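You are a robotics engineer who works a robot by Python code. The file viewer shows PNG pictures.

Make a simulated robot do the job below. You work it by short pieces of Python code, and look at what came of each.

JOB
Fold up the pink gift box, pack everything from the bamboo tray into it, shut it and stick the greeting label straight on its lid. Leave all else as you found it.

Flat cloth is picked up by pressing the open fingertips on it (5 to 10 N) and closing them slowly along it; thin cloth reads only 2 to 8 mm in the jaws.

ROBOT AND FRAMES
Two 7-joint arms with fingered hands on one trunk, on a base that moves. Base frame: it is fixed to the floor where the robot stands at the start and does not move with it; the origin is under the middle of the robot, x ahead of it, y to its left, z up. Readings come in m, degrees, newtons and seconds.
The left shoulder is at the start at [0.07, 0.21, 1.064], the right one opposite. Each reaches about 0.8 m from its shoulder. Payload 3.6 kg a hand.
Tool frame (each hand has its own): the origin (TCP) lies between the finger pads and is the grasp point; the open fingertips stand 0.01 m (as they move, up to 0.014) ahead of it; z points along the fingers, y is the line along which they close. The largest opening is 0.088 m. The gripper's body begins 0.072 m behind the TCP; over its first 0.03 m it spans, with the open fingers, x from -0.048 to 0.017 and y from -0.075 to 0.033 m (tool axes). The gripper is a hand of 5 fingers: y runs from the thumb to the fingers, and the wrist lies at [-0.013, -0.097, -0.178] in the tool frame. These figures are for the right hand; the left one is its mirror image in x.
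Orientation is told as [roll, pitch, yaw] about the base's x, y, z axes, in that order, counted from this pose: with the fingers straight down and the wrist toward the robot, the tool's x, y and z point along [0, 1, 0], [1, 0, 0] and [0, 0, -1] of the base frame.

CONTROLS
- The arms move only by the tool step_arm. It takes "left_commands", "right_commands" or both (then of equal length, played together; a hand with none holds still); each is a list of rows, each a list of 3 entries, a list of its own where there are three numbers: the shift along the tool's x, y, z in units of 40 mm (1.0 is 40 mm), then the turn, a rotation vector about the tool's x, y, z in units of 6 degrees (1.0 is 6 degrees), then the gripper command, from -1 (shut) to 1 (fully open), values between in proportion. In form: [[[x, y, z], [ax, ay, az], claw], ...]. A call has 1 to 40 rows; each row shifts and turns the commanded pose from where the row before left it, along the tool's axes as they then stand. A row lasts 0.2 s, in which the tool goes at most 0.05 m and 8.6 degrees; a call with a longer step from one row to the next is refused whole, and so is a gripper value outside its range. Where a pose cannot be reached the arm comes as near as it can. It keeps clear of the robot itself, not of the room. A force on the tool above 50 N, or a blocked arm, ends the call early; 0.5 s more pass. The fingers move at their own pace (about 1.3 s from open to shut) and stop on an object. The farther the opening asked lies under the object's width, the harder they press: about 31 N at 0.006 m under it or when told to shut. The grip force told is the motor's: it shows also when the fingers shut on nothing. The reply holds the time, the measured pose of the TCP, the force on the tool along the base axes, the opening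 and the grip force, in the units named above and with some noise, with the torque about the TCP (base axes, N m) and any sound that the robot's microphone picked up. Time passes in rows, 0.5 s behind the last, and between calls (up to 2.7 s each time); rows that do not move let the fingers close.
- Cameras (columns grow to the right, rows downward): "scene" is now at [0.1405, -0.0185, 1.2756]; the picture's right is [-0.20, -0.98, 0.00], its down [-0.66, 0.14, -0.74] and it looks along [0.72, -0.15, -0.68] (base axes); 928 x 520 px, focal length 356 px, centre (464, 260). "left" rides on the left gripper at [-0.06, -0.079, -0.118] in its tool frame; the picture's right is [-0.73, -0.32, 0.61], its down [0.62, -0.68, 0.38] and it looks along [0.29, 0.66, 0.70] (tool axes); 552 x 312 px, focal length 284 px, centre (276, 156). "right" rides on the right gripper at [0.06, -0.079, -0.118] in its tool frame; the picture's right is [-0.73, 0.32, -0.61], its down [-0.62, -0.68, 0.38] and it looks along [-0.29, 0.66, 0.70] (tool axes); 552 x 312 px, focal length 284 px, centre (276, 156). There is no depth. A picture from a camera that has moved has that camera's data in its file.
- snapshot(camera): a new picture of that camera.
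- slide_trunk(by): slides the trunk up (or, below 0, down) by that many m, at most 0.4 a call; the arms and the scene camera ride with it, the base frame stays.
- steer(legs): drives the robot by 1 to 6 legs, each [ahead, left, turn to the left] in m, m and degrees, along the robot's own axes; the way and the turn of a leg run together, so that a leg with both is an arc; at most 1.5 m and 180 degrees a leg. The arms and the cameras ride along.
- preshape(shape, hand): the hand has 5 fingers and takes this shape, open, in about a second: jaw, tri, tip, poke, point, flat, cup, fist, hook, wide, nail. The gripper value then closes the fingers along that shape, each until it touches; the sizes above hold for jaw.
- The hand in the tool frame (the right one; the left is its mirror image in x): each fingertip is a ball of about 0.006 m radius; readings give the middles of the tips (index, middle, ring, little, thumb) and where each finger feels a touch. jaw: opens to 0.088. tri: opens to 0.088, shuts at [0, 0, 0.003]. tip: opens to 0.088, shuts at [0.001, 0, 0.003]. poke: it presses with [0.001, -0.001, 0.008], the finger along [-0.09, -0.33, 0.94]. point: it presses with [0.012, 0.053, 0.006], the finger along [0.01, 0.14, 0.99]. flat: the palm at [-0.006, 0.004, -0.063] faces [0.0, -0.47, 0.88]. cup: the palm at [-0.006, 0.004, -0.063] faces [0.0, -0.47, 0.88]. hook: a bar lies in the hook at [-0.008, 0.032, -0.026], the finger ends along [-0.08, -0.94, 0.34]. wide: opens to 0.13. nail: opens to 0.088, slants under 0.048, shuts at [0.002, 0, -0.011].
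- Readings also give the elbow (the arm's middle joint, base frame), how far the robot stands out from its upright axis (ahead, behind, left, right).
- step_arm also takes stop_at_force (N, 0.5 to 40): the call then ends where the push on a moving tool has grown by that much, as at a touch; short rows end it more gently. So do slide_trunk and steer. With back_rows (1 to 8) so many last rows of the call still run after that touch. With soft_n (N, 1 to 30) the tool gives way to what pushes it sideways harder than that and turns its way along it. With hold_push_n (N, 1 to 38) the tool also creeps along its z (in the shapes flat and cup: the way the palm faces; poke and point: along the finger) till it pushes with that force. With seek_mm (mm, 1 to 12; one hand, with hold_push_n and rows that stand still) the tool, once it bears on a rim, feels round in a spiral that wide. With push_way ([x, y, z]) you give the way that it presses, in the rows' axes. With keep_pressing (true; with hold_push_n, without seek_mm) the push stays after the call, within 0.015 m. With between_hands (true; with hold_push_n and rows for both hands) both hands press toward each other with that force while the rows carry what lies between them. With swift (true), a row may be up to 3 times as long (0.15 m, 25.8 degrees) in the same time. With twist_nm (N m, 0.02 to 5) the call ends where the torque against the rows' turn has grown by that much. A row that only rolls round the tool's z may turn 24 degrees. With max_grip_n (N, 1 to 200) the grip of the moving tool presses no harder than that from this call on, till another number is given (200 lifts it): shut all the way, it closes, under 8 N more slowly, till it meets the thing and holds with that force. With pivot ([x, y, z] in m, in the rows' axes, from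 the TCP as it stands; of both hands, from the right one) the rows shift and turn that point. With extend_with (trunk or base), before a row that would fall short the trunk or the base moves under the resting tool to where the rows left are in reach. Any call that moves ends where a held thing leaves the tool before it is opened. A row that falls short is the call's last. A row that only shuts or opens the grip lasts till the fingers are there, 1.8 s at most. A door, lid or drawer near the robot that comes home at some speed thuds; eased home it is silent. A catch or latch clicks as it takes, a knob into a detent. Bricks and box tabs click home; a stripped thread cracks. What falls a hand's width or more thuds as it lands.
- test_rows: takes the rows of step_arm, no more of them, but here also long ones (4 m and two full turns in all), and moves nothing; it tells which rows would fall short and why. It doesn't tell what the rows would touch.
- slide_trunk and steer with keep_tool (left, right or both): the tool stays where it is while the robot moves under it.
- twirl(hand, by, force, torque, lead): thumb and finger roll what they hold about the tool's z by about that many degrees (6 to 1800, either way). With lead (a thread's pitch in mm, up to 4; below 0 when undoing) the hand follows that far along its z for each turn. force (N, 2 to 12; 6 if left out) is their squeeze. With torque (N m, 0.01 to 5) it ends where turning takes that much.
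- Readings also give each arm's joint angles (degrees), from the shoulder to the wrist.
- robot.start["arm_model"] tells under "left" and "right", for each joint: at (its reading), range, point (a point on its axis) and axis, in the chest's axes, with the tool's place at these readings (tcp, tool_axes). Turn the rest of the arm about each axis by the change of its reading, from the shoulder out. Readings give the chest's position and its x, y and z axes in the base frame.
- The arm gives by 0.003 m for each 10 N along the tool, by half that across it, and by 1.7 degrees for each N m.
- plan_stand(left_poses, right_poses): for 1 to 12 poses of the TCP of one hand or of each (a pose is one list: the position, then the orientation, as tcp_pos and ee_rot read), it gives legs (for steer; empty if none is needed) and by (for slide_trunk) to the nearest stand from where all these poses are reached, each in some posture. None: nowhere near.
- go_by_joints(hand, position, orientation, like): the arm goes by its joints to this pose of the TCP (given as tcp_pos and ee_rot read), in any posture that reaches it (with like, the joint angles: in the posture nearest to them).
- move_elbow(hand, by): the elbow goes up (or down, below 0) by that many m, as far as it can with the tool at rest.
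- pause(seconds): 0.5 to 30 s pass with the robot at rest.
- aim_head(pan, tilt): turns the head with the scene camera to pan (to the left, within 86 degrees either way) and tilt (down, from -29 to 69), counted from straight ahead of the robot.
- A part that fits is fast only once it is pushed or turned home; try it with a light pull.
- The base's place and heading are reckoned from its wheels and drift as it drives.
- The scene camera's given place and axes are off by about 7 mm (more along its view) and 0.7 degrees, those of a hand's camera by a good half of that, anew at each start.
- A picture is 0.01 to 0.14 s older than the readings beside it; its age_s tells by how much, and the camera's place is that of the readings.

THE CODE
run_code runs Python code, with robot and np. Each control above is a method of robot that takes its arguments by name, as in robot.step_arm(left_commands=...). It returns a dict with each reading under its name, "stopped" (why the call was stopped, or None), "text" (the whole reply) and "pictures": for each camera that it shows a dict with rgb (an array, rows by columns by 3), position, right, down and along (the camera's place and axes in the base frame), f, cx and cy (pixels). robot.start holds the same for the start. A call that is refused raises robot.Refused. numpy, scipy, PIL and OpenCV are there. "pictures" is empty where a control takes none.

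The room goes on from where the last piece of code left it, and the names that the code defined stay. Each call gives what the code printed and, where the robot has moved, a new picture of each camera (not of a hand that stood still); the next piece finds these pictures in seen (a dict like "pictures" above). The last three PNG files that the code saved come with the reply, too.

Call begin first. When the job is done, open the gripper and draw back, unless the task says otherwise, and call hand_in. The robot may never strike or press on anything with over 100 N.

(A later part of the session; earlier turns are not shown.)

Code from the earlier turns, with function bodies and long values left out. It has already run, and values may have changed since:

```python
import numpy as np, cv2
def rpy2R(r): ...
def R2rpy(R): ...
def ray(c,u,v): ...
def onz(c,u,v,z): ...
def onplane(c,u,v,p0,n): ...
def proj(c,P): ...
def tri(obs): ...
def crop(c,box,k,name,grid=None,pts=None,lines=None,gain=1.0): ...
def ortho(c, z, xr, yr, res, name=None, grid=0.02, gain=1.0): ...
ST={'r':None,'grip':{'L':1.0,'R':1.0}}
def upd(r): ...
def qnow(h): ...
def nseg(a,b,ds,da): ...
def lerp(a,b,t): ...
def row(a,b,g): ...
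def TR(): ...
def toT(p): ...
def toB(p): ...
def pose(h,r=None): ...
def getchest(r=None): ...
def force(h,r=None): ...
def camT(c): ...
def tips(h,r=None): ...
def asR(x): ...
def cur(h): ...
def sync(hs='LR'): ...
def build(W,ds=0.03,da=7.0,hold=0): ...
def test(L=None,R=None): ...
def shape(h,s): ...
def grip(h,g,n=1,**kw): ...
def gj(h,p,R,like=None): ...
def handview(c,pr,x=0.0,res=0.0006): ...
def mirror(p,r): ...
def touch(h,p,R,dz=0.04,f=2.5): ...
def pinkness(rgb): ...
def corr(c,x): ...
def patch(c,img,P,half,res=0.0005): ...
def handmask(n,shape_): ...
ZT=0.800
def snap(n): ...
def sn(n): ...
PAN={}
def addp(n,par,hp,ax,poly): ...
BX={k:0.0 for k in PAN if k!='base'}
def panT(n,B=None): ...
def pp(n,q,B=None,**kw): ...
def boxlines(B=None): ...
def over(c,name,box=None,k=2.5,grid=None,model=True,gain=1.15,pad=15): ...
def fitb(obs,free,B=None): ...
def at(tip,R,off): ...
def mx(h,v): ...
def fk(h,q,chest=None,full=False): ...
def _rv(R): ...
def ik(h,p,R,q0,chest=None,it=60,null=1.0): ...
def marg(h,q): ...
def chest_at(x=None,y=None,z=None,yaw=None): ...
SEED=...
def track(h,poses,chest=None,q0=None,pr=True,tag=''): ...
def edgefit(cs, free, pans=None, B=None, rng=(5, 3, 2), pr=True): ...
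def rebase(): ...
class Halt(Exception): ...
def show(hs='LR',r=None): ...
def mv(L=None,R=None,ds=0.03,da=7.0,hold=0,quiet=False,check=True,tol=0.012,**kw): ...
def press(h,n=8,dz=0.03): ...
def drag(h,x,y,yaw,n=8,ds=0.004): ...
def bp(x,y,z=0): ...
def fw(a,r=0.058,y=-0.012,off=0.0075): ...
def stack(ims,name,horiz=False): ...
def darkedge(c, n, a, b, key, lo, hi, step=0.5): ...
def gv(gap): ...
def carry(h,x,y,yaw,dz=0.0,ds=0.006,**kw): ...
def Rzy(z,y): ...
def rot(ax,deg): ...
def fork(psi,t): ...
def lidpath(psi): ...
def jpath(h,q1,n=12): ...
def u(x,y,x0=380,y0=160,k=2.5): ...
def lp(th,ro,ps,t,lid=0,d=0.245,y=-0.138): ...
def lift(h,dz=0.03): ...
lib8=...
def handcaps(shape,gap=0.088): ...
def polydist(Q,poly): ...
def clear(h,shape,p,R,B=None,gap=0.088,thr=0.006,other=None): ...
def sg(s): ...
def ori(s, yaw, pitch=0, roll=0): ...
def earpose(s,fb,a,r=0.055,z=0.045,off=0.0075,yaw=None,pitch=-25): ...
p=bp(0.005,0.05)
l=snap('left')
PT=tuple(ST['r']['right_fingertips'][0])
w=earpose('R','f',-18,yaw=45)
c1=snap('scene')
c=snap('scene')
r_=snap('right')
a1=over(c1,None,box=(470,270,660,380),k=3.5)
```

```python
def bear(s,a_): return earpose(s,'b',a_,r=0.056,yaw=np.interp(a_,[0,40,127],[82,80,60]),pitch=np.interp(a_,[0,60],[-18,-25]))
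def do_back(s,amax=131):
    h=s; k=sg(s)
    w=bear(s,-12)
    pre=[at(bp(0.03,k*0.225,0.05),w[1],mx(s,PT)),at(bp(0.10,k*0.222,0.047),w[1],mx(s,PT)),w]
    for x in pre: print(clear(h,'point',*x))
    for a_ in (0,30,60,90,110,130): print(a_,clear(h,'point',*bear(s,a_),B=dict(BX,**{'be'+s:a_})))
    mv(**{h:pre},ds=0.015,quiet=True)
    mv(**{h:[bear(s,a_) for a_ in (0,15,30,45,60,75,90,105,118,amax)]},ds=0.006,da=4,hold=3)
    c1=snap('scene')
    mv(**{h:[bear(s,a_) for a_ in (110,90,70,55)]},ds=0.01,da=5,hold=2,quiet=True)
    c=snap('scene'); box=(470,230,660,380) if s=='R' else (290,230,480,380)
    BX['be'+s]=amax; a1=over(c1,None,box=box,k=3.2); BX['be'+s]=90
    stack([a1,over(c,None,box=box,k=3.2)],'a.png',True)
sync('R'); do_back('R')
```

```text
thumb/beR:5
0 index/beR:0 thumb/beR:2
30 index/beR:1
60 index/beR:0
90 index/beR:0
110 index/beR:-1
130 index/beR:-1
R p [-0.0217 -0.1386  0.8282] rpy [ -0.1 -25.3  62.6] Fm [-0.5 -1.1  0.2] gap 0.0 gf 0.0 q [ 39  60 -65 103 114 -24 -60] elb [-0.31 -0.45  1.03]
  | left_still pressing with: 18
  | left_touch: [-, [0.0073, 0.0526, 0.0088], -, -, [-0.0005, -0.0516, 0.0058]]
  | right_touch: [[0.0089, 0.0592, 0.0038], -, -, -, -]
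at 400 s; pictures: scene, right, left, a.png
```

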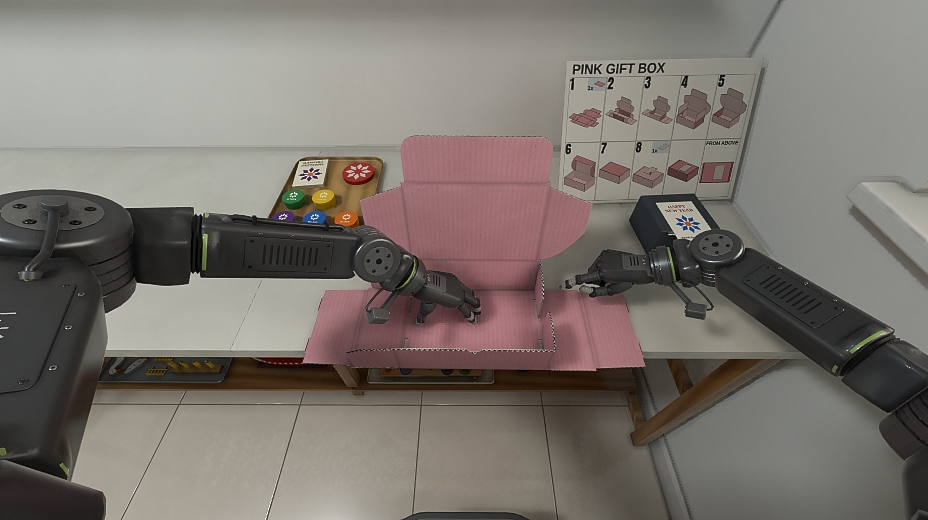

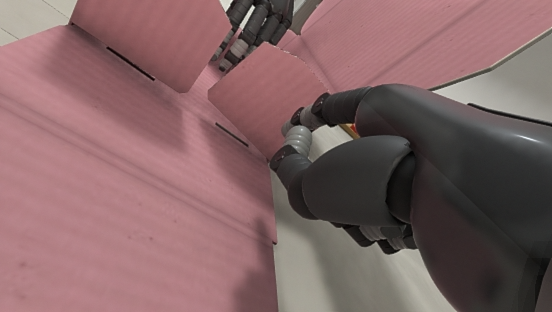

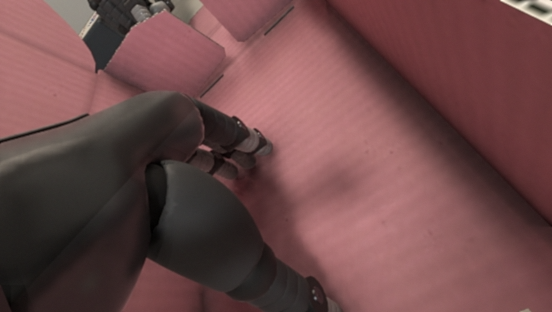

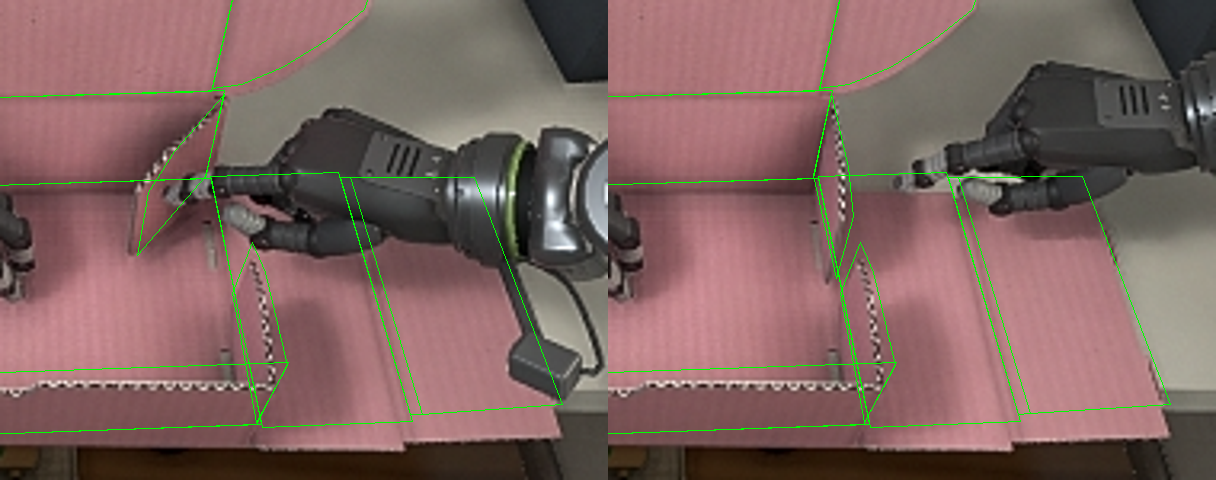

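```python
c=sn('scene'); r_=sn('right'); l=sn('left')
BX.update(x=-0.054,yaw=-0.3,B=82)
edgefit([c,r_],['x','y','yaw','B','lid','wR','wL'],pans=['lid','tuck','wR','wL','iR','iL','oR'],rng=(8,4,2))
print('F',darkedge(c,'F',(-0.157,-0.12),(-0.157,0.0),'F',72,105))
def earang(c,n):
    x=-1 if n[0]=='f' else 1; k=sg(n[-1]); return darkedge(c,n,(x*0.152,k*0.15),(x*0.151,k*0.171),n,70,110)
BX['F']=darkedge(c,'F',(-0.157,-0.12),(-0.157,0.0),'F',72,105)[0]
print(earang(c,'feR'),earang(c,'beR'))
stack([over(c,None,box=(300,120,660,380),k=2.3),over(r_,None,box=(0,0,400,312),k=1.9)],'a.png',True)
```

```text
{'x': -0.0529, 'y': 0.0025, 'yaw': -0.6, 'B': 83.1, 'lid': -1.0, 'wR': 5.3, 'wL': -16.1} n 157 med 0.33
F (86.9, 0.36)
(88.0, 0.56) (79.6, 0.0)
at 400 s; pictures: a.png
```

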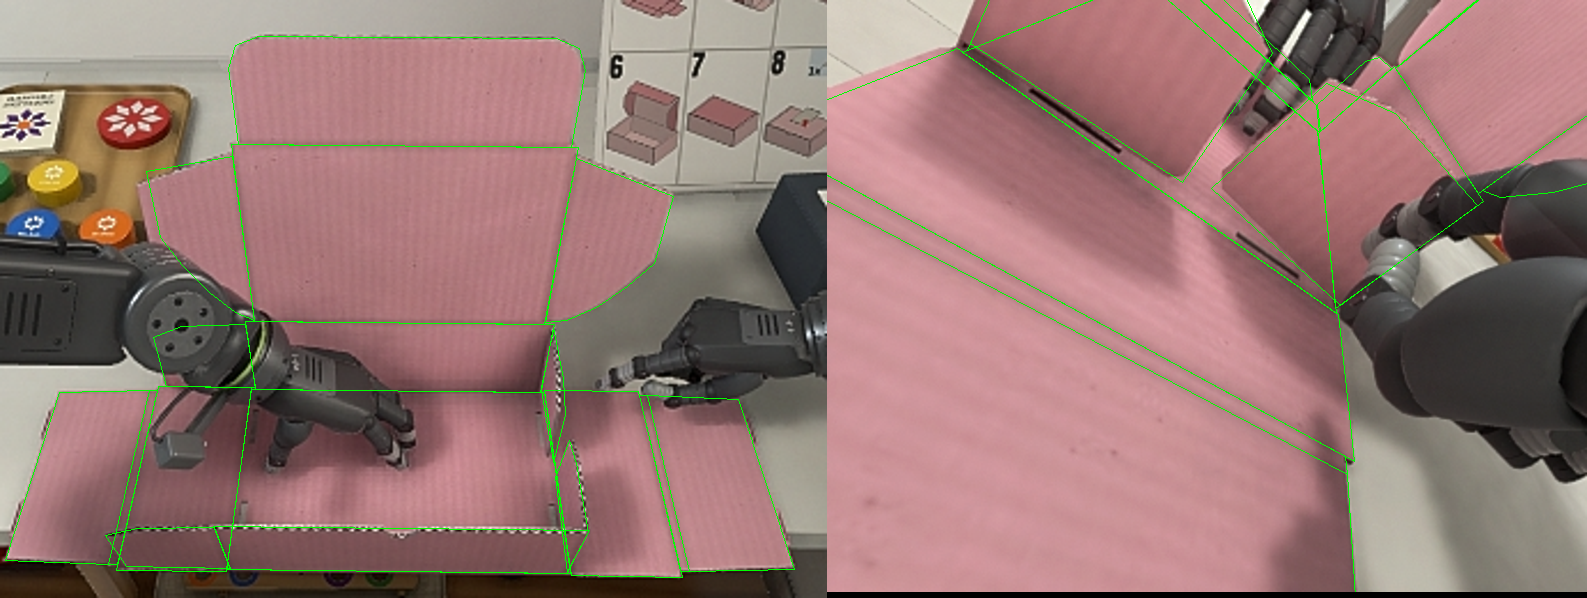

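```python
BX.update(wL=0)
def lift(h,dz=0.03):
    sync(h); p,R=pose(h); mv(**{h:[(p+[0,0,dz],None)]},ds=0.01,quiet=True,tol=0.025); sync(h)
lift('L',0.035)
mv(L=[(bp(0.0,0.10,0.06),ori('L',88)),(bp(-0.02,0.25,0.12),ori('L',70,-15))],R=[(bp(0.0,-0.25,0.10),ori('R',75,-15)),(bp(0.0,-0.22,0.13),ori('R',85,-5))],quiet=True)
shape('R','jaw'); shape('L','point')
mv(R=[(bp(0.005,-0.01,0.125),ori('R',88)),(bp(0.005,-0.01,0.021),None)],ds=0.02,quiet=True)
print(clear('R','jaw',*pose('R')))
press('R',22)
PTL=ST['r']['left_fingertips'][0]; print(PTL); PT=(-PTL[0],PTL[1],PTL[2])
c=snap('scene'); edgefit([c],['x','y','yaw'],pans=['iR','iL','oL'],rng=(4,2))
def fear(s,a_): return earpose(s,'f',a_,yaw=np.interp(a_,[0,127],[45,85]))
w=fear('L',-18)
for a_ in (0,60,130): print(clear('L','point',*fear('L',a_),B=dict(BX,feL=a_),other=('R','jaw',*pose('R'),0.088)))
mv(L=[(w[0]+[0,0.02,0.09],w[1]),w],ds=0.02,quiet=True)
mv(L=[fear('L',a_) for a_ in (0,15,30,45,60,75,90,105,118,131)],ds=0.006,da=4,hold=3)
c1=snap('scene')
mv(L=[fear('L',a_) for a_ in (110,90,70,55)],ds=0.01,da=5,hold=2,quiet=True)
c=snap('scene')
BX['feL']=130; a1=over(c1,None,box=(290,270,480,380),k=3.2); BX['feL']=90
stack([a1,over(c,None,box=(290,270,480,380),k=3.2)],'a.png',True)
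```

```text
err L [ 0.1  1.6 -8. ] mm 1.5 deg

R p [-0.0478 -0.0083  0.8099] rpy [-0.7 -1.5 87.3] Fm [-0.8 -2.7 16.1] gap 0.0787 gf 0.2 q [ 53  34 -74  97  80 -54 -35] elb [-0.21 -0.34  1.01]
  | right_still pressing with: 22
  | right_touch: [-, [-0.0072, 0.0522, 0.0098], -, -, [-0.0007, -0.0511, 0.006]]
[-0.0107, 0.0493, 0.0022]
{'x': -0.0528, 'y': 0.0025, 'yaw': -0.5} n 42 med 0.29
index/feL:-2
index/feL:-3
index/feL:-2
L p [-0.0787  0.1388  0.8296] rpy [  0.2 -25.4 -86. ] Fm [0.4 1.  0. ] gap 0.0805 gf 0.0 q [  88   54 -130  101    3   31   56] elb [-0.23  0.45  1.14]
  | left_touch: [[-0.0158, 0.0569, 0.0039], -, -, -, -]
  | right_still pressing with: 22
  | right_touch: [-, [-0.0068, 0.0528, 0.0088], -, -, [0.0032, -0.0529, 0.0068]]
at 430 s; pictures: scene, right, left, a.png
```

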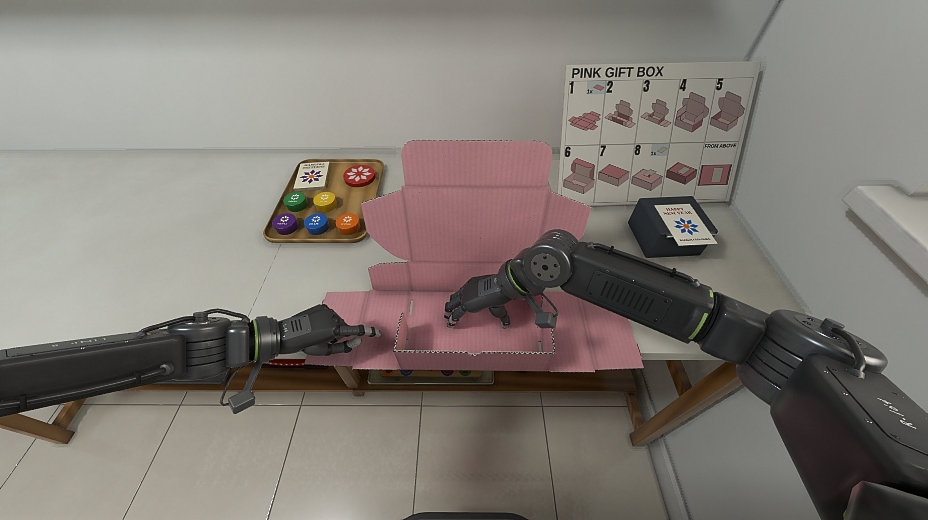

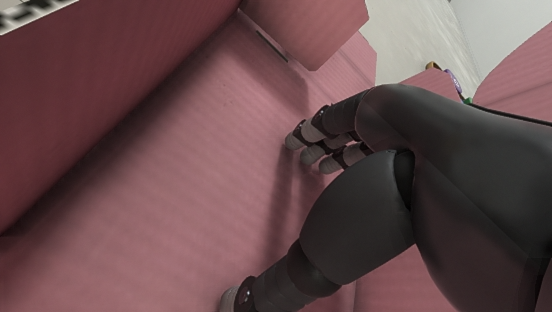

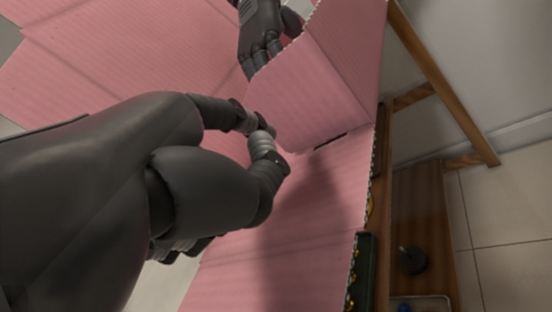

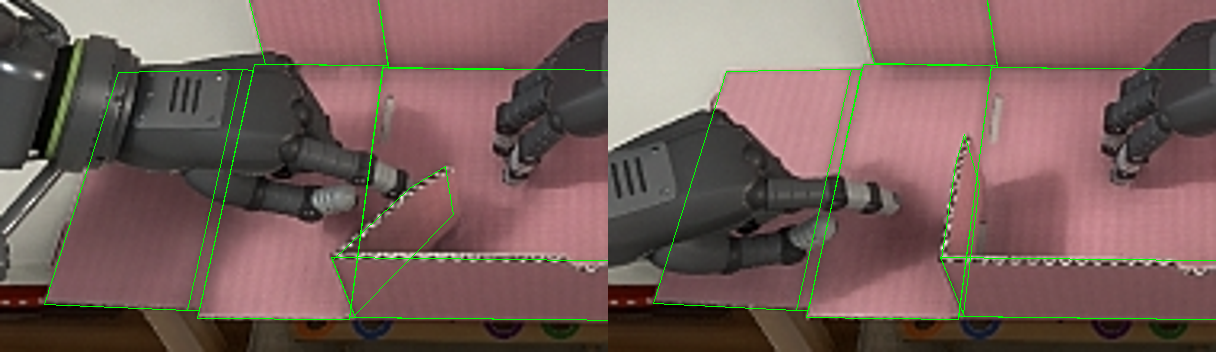

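```python
PTL=ST['r']['left_fingertips'][0]; print(PTL); PT=(-PTL[0],PTL[1],PTL[2])
do_back('L',131)
c=snap('scene'); l=snap('left')
edgefit([c,l],['x','y','yaw','B','lid'],pans=['lid','tuck','wR','wL','iR','iL','oL'],rng=(8,4,2))
print('F',darkedge(c,'F',(-0.157,-0.12),(-0.157,0.12),'F',72,105))
```

```text
[-0.0116, 0.0522, -0.0014]


thumb/beL:4
0 index/beL:-2 thumb/beL:2
30 index/beL:0
60 index/beL:-1
90 index/beL:-2
110 index/beL:-2
130 index/beL:-2
L p [-0.0265  0.1373  0.8271] rpy [ -0.  -25.2 -61.2] Fm [-0.2  1.4  0.2] gap 0.0001 gf 0.1 q [  71   59 -109  105   -1    7   67] elb [-0.26  0.47  1.1 ]
  | left_touch: [[-0.0093, 0.0576, 0.004], -, -, -, -]
  | right_still pressing with: 22
  | right_touch: [-, [-0.0077, 0.053, 0.0089], -, -, [0.0031, -0.0516, 0.0065]]
{'x': -0.0502, 'y': 0.0025, 'yaw': -0.3, 'B': 86.5, 'lid': -1.2} n 136 med 0.3
F (84.3, 0.29)
at 446 s; pictures: scene, left, a.png
```

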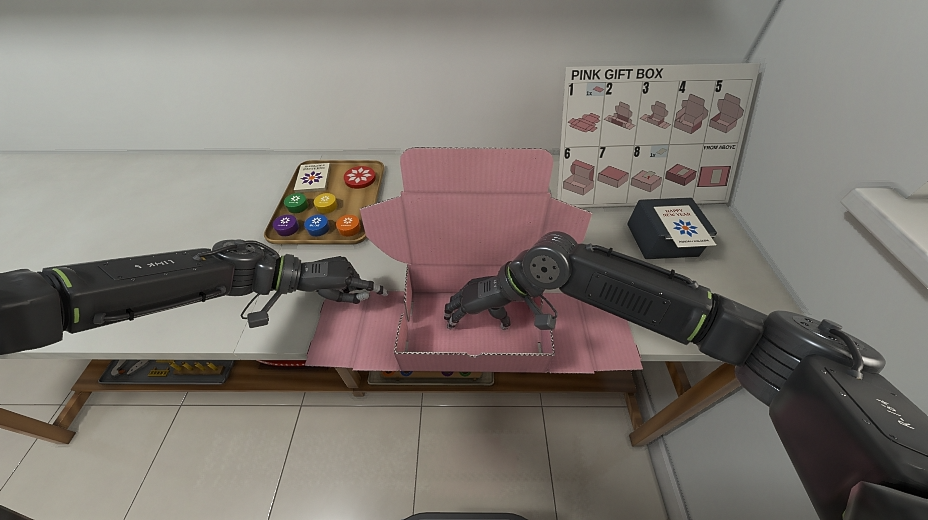

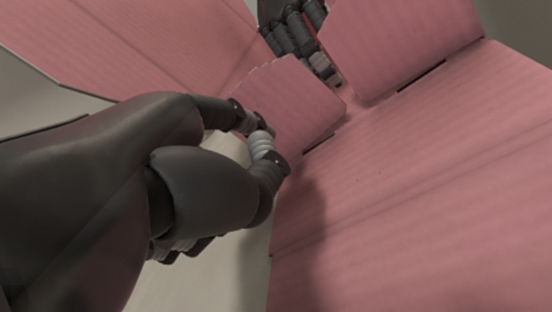

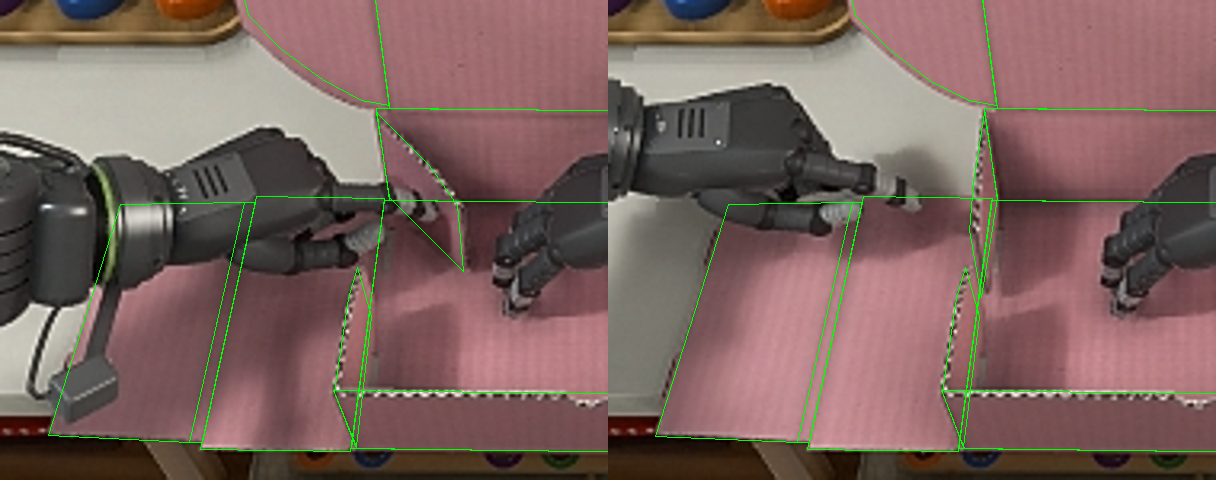

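```python
BX.update(x=-0.052,F=86,B=86,lid=-1,wR=5)
mv(L=[(bp(0.0,0.27,0.11),ori('L',60,-20))],quiet=True)
shape('L','flat')
lift('R',0.015)
mv(R=[(bp(0.003,-0.037,0.022),ori('R',88),gv(0.07))],ds=0.01,hold=2,quiet=True); print(clear('R','jaw',*pose('R'),gap=0.07))
press('R',22)
FL=np.array(ST['r']['left_fingertips']); print(FL); FLATR=mx('L',FL[1])
def sidep(s,th,x,yaw,pitch=-20,d=0.11,dn=0.0):
    return at(pp('o'+s,[x,sg(s)*(0.1235+d),-0.0085-dn],**{'o'+s:th}),ori(s,yaw,pitch),mx(s,FLATR))
def sidepath(s,x0):
    return [(0,sidep(s,0,x0-0.04,38,dn=-0.05)),(0,sidep(s,0,x0-0.04,38,dn=0.016)),(0,sidep(s,0,x0,38,dn=0.016)),(5,sidep(s,0,x0,38)),(20,sidep(s,18,x0,38)),(32,sidep(s,30,x0+0.015,48)),(45,sidep(s,45,-0.025,68)),(60,sidep(s,60,-0.005,82)),(75,sidep(s,75,0,86)),(88,sidep(s,88,0,88))]
SP=sidepath('L',-0.069)
for th,w in SP: print(th,clear('L','flat',*w,B=dict(BX,oL=th)))
track('L',[w for th,w in SP],q0=qnow('L'))
```

```text
err L [ 2.7 -1.6 -0.3] mm 0.6 deg
  err R [ 0.9 -0.2 -8.6] mm 1.4 deg

R p [-0.0491 -0.033   0.8114] rpy [-0.3 -0.7 87.7] Fm [-0.5 -0.7 17.7] gap 0.0707 gf 0.0 q [ 52  37 -72  99  82 -56 -38] elb [-0.22 -0.36  1.01]
  | right_still pressing with: 22
  | right_touch: [-, [-0.0065, 0.0403, 0.0096], -, -, [0.0028, -0.0481, 0.0084]]
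[[-0.01    0.0808 -0.0211]
 [ 0.0089  0.089  -0.0159]
 [ 0.0266  0.0823 -0.0201]
 [ 0.0464  0.0626 -0.0297]
 [-0.0338  0.047  -0.0407]]
0 
0 
0 
5 
20 middle/iL:4 index/iL:6
32 index/iL:0 middle/iL:4
45 middle/iL:0 index/iL:1
60 middle/iL:0 index/iL:5
75 middle/iL:0
88 middle/iL:0
 L score -72 ['12/j4', '25/j4', '28/j4', '24/j4', '18/j4', '1/j7!8mm', '1/j2!28mm', '1/j2!63mm', '1/j2!72mm', '1/j2!73mm'] q0 [  54   97 -120  132  -87  -20  137] elb [-0.45  0.53  1.16] [-0.2   0.39  1.27]
at 457 s; pictures: scene, right, left
```

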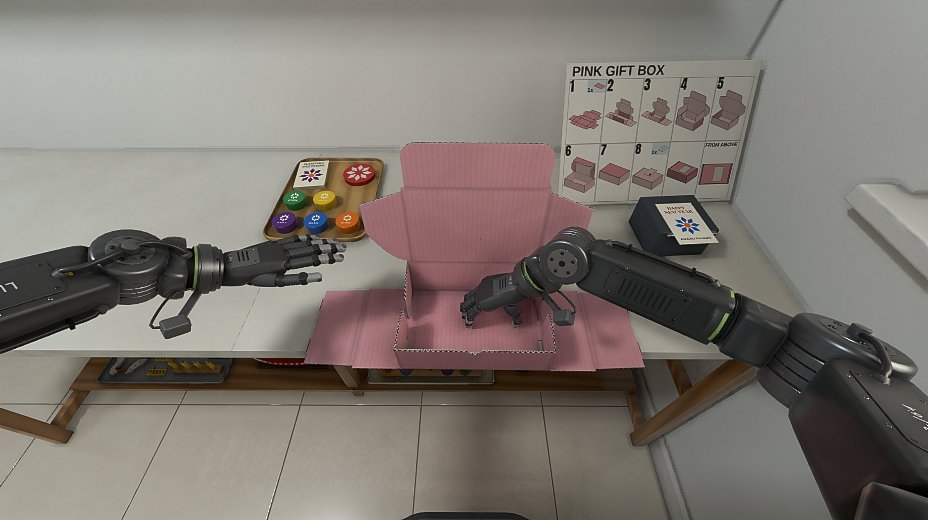

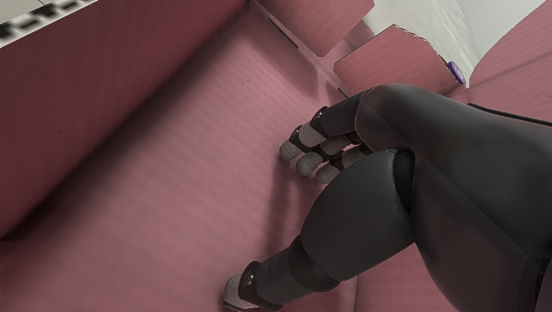

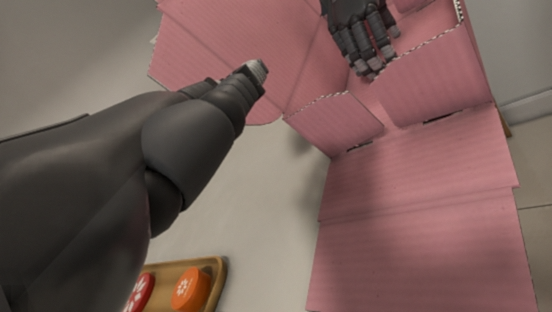

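```python
sync('L'); show('L')
test(L=[w for th,w in SP])
for sd in ([qnow('L')]+SEED['L']):
    track('L',[w for th,w in SP],q0=np.array(sd,float))
```

```text
L p [-0.0484  0.2721  0.9107] rpy [  0.1 -20.2 -61. ] Fm [ 0.  -0.   0.1] gap 0.0001 gf 0.0 q [ 102   80 -126  110  -33   28  102] elb [-0.36  0.52  1.17]
  | right_still pressing with: 22
  | right_touch: [-, [-0.0065, 0.0403, 0.0096], -, -, [0.0028, -0.0481, 0.0084]]
every row is in reach
left fingertips at the last pose, as now bent (base frame): [[0.491, 0.196, 0.914], [0.512, 0.194, 0.912], [0.526, 0.207, 0.913], [0.538, 0.233, 0.916], [0.456, 0.225, 0.92]]
 L score -72 ['12/j4', '25/j4', '28/j4', '24/j4', '18/j4', '1/j7!8mm', '1/j2!28mm', '1/j2!63mm', '1/j2!72mm', '1/j2!73mm'] q0 [  54   97 -120  132  -87  -20  137] elb [-0.45  0.53  1.16] [-0.2   0.39  1.27]
 L score 12 ['12/j4', '19/j1', '27/j1', '25/j4', '18/j4', '21/j4', '22/j6', '15/j6', '15/j6', '17/j6'] q0 [-51  26  25 132  81 -46 -58] elb [-0.63  0.37  0.97] [-0.32  0.48  1.03]
 L score 12 ['12/j4', '19/j1', '27/j1', '25/j4', '18/j4', '21/j4', '22/j6', '15/j6', '15/j6', '17/j6'] q0 [-51  26  25 132  81 -46 -58] elb [-0.63  0.37  0.97] [-0.32  0.48  1.03]
 L score 12 ['12/j4', '19/j1', '27/j1', '25/j4', '18/j4', '21/j4', '22/j6', '15/j6', '15/j6', '17/j6'] q0 [-51  26  25 132  81 -46 -58] elb [-0.63  0.37  0.97] [-0.32  0.48  1.03]
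 L score -72 ['12/j4', '25/j4', '28/j4', '24/j4', '18/j4', '6/j7', '1/j2!28mm', '1/j2!63mm', '1/j2!72mm', '1/j2!73mm'] q0 [ -4  96 -66 132 -86 -27 138] elb [-0.42  0.53  1.17] [-0.2   0.39  1.27]
 L score 12 ['12/j4', '20/j1', '27/j1', '25/j4', '18/j4', '21/j4', '22/j6', '15/j6', '15/j6', '18/j6'] q0 [-51  26  25 132 -99  46 122] elb [-0.63  0.37  0.97] [-0.32  0.48  1.03]
at 457 s; pictures: scene
```

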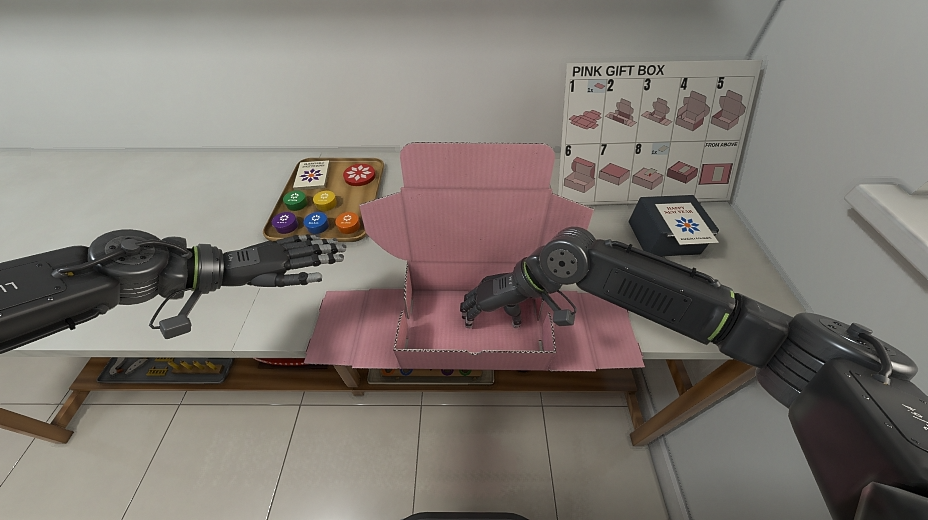

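```python
mv(L=[SP[0][1]],quiet=True); mv(L=[SP[1][1]],ds=0.015,quiet=True)
r=mv(L=[SP[2][1]],ds=0.005,stop_at_force=4)
if r['stopped']: raise Halt('touch')
print(tips('L'))
mv(L=[w for th,w in SP[3:7]],ds=0.007,da=4,hold=3)
c=snap('scene'); l=snap('left'); BX['oL']=45
stack([over(c,None,box=(270,200,560,390),k=2.6),over(l,None,box=(150,0,552,312),k=1.6)],'a.png',True)
```

```text
L p [-0.1863  0.2776  0.733 ] rpy [  0.2 -19.9 -38.5] F [-0.1 -0.9 -0.3] gap 0.0001 gf 0.0 q [  55   81 -124  117   94   26  -39] elb [-0.38  0.52  1.11]
  | right_still pressing with: 22
  | right_touch: [[0.0084, 0.043, 0.0093], [-0.0083, 0.0414, 0.0092], -, -, [0.0027, -0.046, 0.0091]]
[[-0.1387  0.2269  0.7803]
 [-0.1196  0.2358  0.7783]
 [-0.1144  0.2544  0.7799]
 [-0.1194  0.2836  0.7824]
 [-0.1837  0.2321  0.7872]]
L p [-0.1128  0.2799  0.8279] rpy [  0.2 -19.9 -68.9] Fm [-4.2  0.5 -1.9] gap 0.0805 gf 0.2 q [  63   84 -100  109  -28   32   79] elb [-0.38  0.52  1.13]
  | left_touch: [[-0.007, 0.0883, -0.0211], [0.0053, 0.0948, -0.0139], -, -, -]
  | right_still pressing with: 22
  | right_touch: [[0.0078, 0.0441, 0.0084], [-0.0075, 0.0406, 0.0083], -, -, [0.0012, -0.0465, 0.0087]]
at 471 s; pictures: scene, left, a.png
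```

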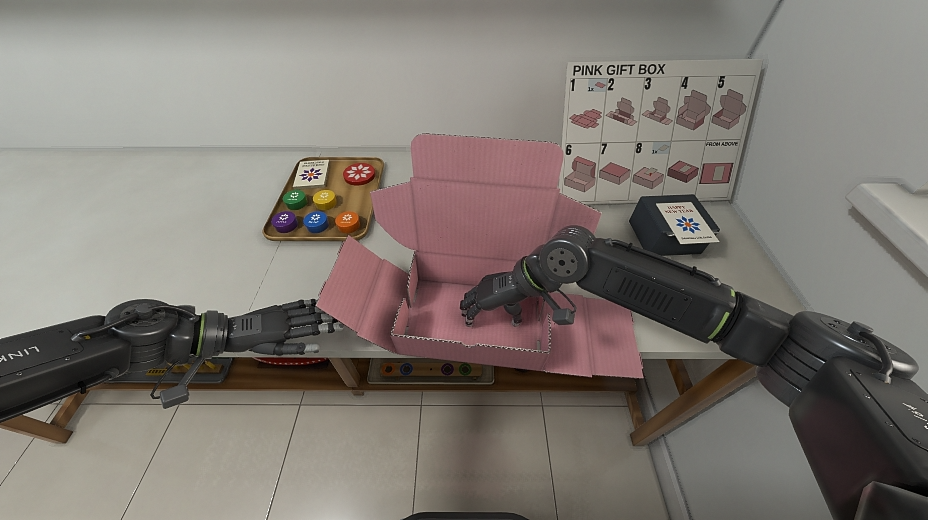

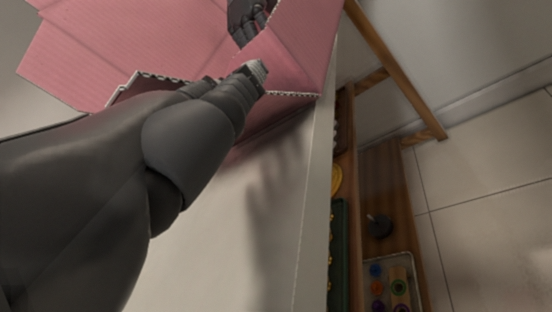

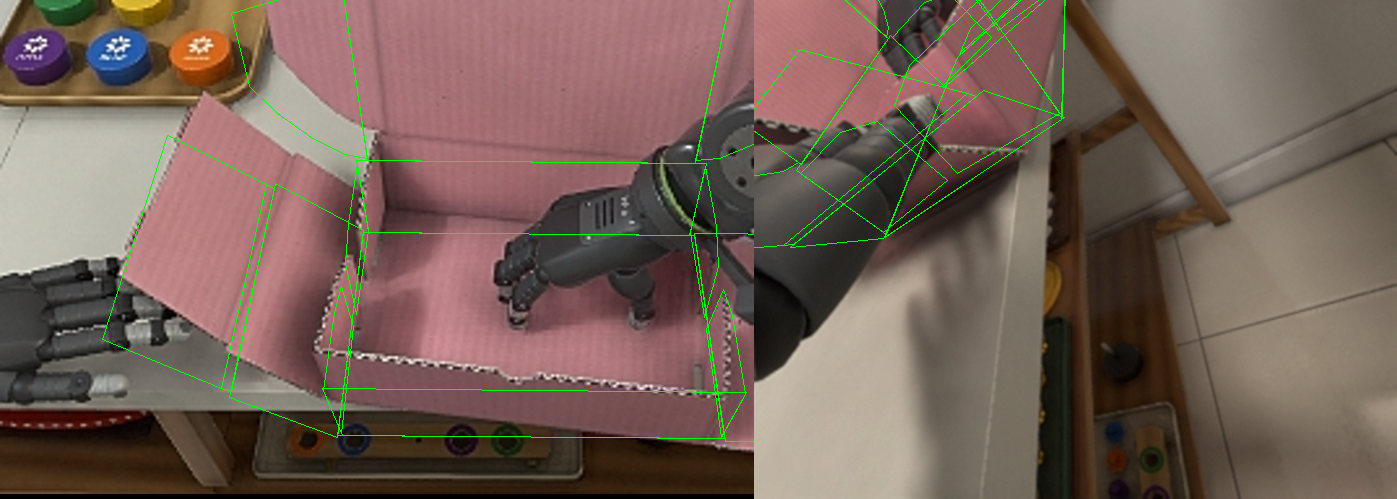

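```python
c=sn('scene'); l=sn('left'); r_=snap('right')
def u(x,y,x0=270,y0=200,k=2.6): return (x0+x/k,y0+y/k)
obs=[(c,'iL',(0.074,0.2845),u(204,93)),(c,'iL',(-0.074,0.2845),u(122,272)),(c,'oL',(0.0805,0.2025),u(297,154)),(c,'F',(-0.157,0.1205),u(318,347)),(c,'F',(-0.157,0),u(518,372)),(c,'B',(0.157,0.12),u(378,131)),(c,'iR',(-0.074,-0.2845),(643,377)),(c,'base',(0.079,0.1235),u(383,212))]
BX.update(yaw=-7,tL=3)
fitb(obs,['x','y','yaw','oL','tL'])
edgefit([c],['x','y','yaw','oL','tL','B'],pans=['lid','tuck','wR','wL','iR','iL','oL','oR'],rng=(4,2))
Ti=np.linalg.inv(panT('iL')); print(tips('L')@Ti[:3,:3].T+Ti[:3,3]); show()
over(c,'a.png',box=(290,120,660,390),k=2.4)
```

```text
{'x': -0.0401, 'y': 0.0009, 'yaw': -6.5774, 'oL': 42.6198, 'tL': 10.6819} res [ 0.4 -1.2 -0.4  1.4 -0.5 -0.7 -0.5  0.3  1.  -0.7 -0.5  1.   0.9  0.7 -0.6 -2.4]
{'x': -0.0415, 'y': 0.0017, 'yaw': -6.6, 'oL': 43.8, 'tL': 8.5, 'B': 85.9} n 150 med 0.29
[[-0.0784  0.2322 -0.0053]
 [-0.0599  0.2291 -0.0086]
 [-0.0465  0.2406 -0.0182]
 [-0.0393  0.2596 -0.0393]
 [-0.1188  0.2504 -0.0196]]
L p [-0.1128  0.2799  0.8279] rpy [  0.2 -19.9 -68.9] Fm [-4.2  0.5 -1.9] gap 0.0805 gf 0.2 q [  63   84 -100  109  -28   32   79] elb [-0.38  0.52  1.13]
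R p [-0.0474 -0.0324  0.8111] rpy [-0.4 -0.3 87.3] Fm [ 4.5  1.  21.3] gap 0.0684 gf 0.8 q [ 53  37 -72  99  82 -56 -37] elb [-0.22 -0.36  1.01]
  | left_touch: [[-0.007, 0.0883, -0.0211], [0.0053, 0.0948, -0.0139], -, -, -]
  | right_still pressing with: 22
  | right_touch: [[0.0078, 0.0441, 0.0084], [-0.0075, 0.0406, 0.0083], -, -, [0.0012, -0.0465, 0.0087]]
at 471 s; pictures: a.png
```

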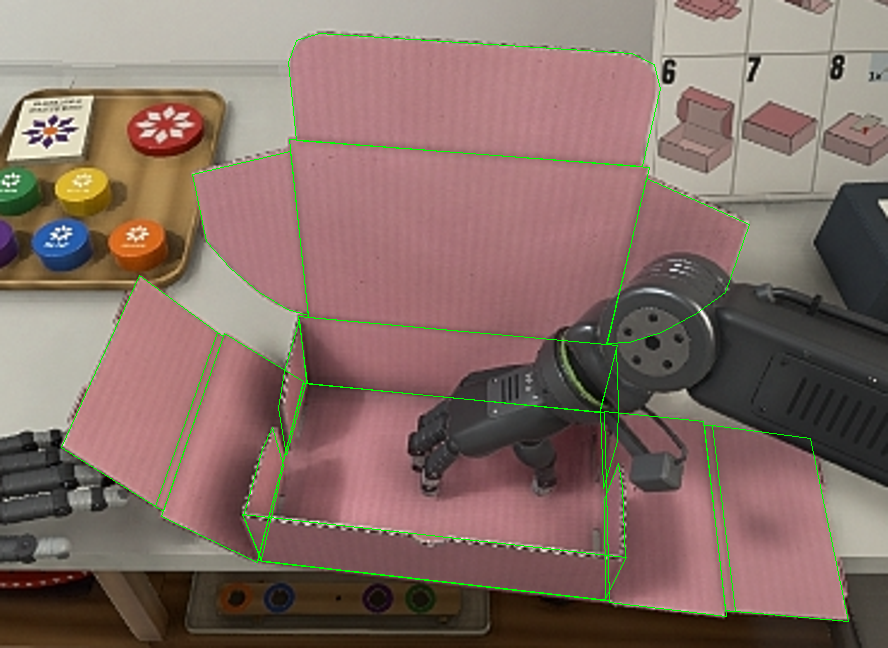

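```python
def sidep(s,th,x,yaw,pitch=-20,d=0.11,dn=0.0,t=0):
    return at(pp('i'+s,[x,sg(s)*(0.1235+d),-0.0085-dn],**{'o'+s:th,'t'+s:t}),ori(s,yaw,pitch),mx(s,FLATR))
W=[(50,sidep('L',50,-0.060,85,t=8,d=0.107)),(60,sidep('L',60,-0.058,90,t=8)),(72,sidep('L',72,-0.056,90,t=8)),(85,sidep('L',85,-0.055,90,t=8))]
for th,w in W: print(th,clear('L','flat',*w,B=dict(BX,oL=th,tL=8)))
mv(L=[w for th,w in W[:2]],ds=0.006,da=4,hold=3)
mv(L=[w for th,w in W[2:]],ds=0.006,da=4,hold=3)
c=snap('scene'); l=snap('left'); BX['oL']=85
stack([over(c,None,box=(290,200,560,390),k=2.6),over(l,None,box=(150,0,552,312),k=1.6,model=False)],'a.png',True)
```

```text
50 middle/iL:0
60 middle/iL:0
72 middle/iL:0
85 middle/iL:-1
L p [-0.0761  0.2669  0.8505] rpy [ -0.3 -20.  -96.5] Fm [ 0.1  0.7 -0.7] gap 0.0805 gf 0.0 q [ 70  68 -97  90 -34  63  77] elb [-0.3   0.5   1.11]
  | left_touch: [-, [0.0061, 0.0968, -0.0176], -, -, -]
  | right_still pressing with: 22
  | right_touch: [[0.0089, 0.0445, 0.0092], [-0.0079, 0.041, 0.0093], -, -, [0.0027, -0.0461, 0.008]]
L p [-0.0785  0.2218  0.8672] rpy [ -0.2 -20.2 -96.6] Fm [ 0.2  1.  -0.2] gap 0.0805 gf 0.1 q [ 72  67 -96  97 -36  57  84] elb [-0.29  0.49  1.11]
  | left_touch: [-, [0.0066, 0.0979, -0.019], -, -, -]
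  | right_still pressing with: 22
  | right_touch: [[0.0081, 0.0443, 0.0084], [-0.0078, 0.0411, 0.009], -, -, [0.0019, -0.0463, 0.0074]]
at 478 s; pictures: scene, left, a.png
```

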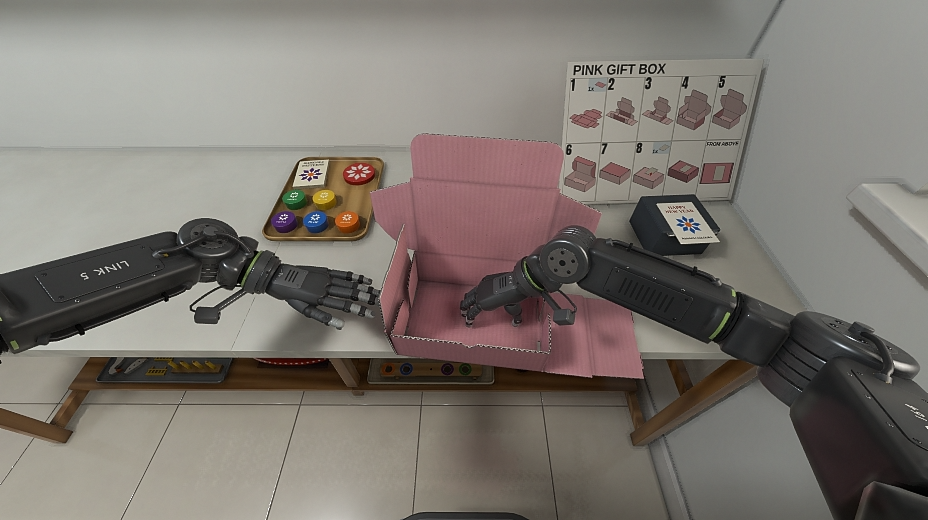

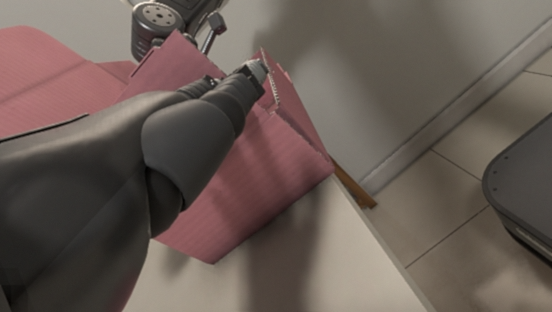

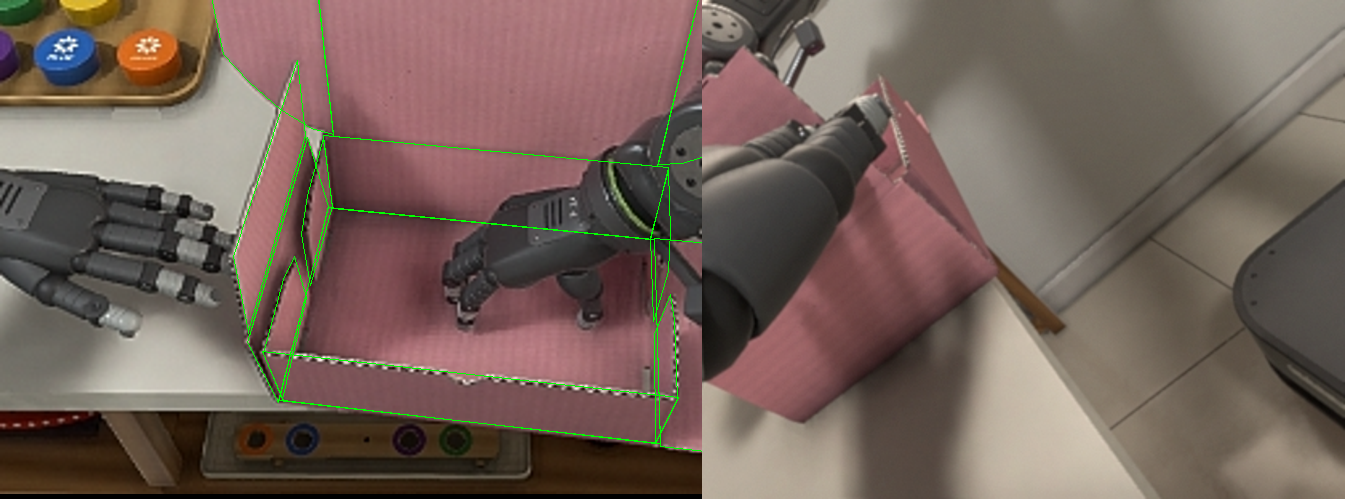

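```python
mv(L=[sidep('L',65,-0.055,90,t=3),sidep('L',42,-0.055,90),sidep('L',42,-0.005,90,d=0.138)],ds=0.012,da=4,hold=2,quiet=True)
c0=snap('scene'); BX.update(oL=50,tL=0); edgefit([c0],['x','y','yaw','oL','tL'],pans=['iR','iL','oL','oR'],rng=(8,4,2))
def inner(s,th,phi,r=0.055,x=-0.005,off=0.0078,split=0.5):
    return pp('i'+s,[x,sg(s)*(0.209+r),-off],**{'o'+s:th,'t'+s:phi*split,'i'+s:phi*(1-split)})
def flp(s,th,phi,pitch=-20): return at(inner(s,th,phi),ori(s,90,pitch),mx(s,FLATR))
W=[(60,5,-20),(75,12,-20),(88,16,-20),(90,30,-15),(90,45,-10),(90,60,-2),(90,72,5)]
for th,ph,pi in W: print(th,ph,clear('L','flat',*flp('L',th,ph,pi),B=dict(BX,oL=th,tL=ph/2,iL=ph/2),other=('R','jaw',*pose('R'),0.07)))
mv(L=[flp('L',*w) for w in W[:5]],ds=0.006,da=4,hold=3)
mv(L=[flp('L',*w) for w in W[5:]],ds=0.005,da=4,hold=3)
c=snap('scene'); l=snap('left'); r_=snap('right'); BX.update(oL=90,tL=36,iL=36)
stack([over(c,None,box=(330,220,530,390),k=3),crop(r_,(150,0,552,200),2,None,gain=1.3)],'a.png',True)
```

```text
{'x': -0.0416, 'y': 0.0012, 'yaw': -6.8, 'oL': 50.8, 'tL': 4.8} n 79 med 0.19
60 5 middle/iL:-1
75 12 middle/iL:-1
88 16 middle/iL:-1
90 30 middle/iL:-1
90 45 middle/iL:-1
90 60 middle/iL:-1
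90 72 middle/iL:-1 ring/iL:6
L p [-0.0347  0.1722  0.9011] rpy [ -0.2 -10.1 -96.4] Fm [0.2 1.8 0.3] gap 0.0805 gf 0.0 q [  84   56 -101   96  -47   54  103] elb [-0.24  0.46  1.14]
  | left_touch: [-, [0.0092, 0.0937, -0.0129], -, -, -]
  | right_still pressing with: 22
  | right_touch: [[0.0077, 0.0438, 0.0082], [-0.0081, 0.0405, 0.0087], -, -, [0.0025, -0.0474, 0.0078]]
L p [-0.0353  0.1596  0.905 ] rpy [  0.1   4.7 -96.8] Fm [-0.1  0.   1.7] gap 0.0805 gf 0.1 q [  93   50 -108  102  -63   54  122] elb [-0.21  0.44  1.17]
  | left_touch: [-, [0.0085, 0.092, -0.0133], -, -, -]
  | right_still pressing with: 22
  | right_touch: [[0.0084, 0.0443, 0.0095], [-0.0079, 0.0411, 0.0088], -, -, [0.0015, -0.047, 0.0081]]
  err L [ 1.3 -1.9  2.9] mm 0.3 deg
at 489 s; pictures: scene, left, a.png
```

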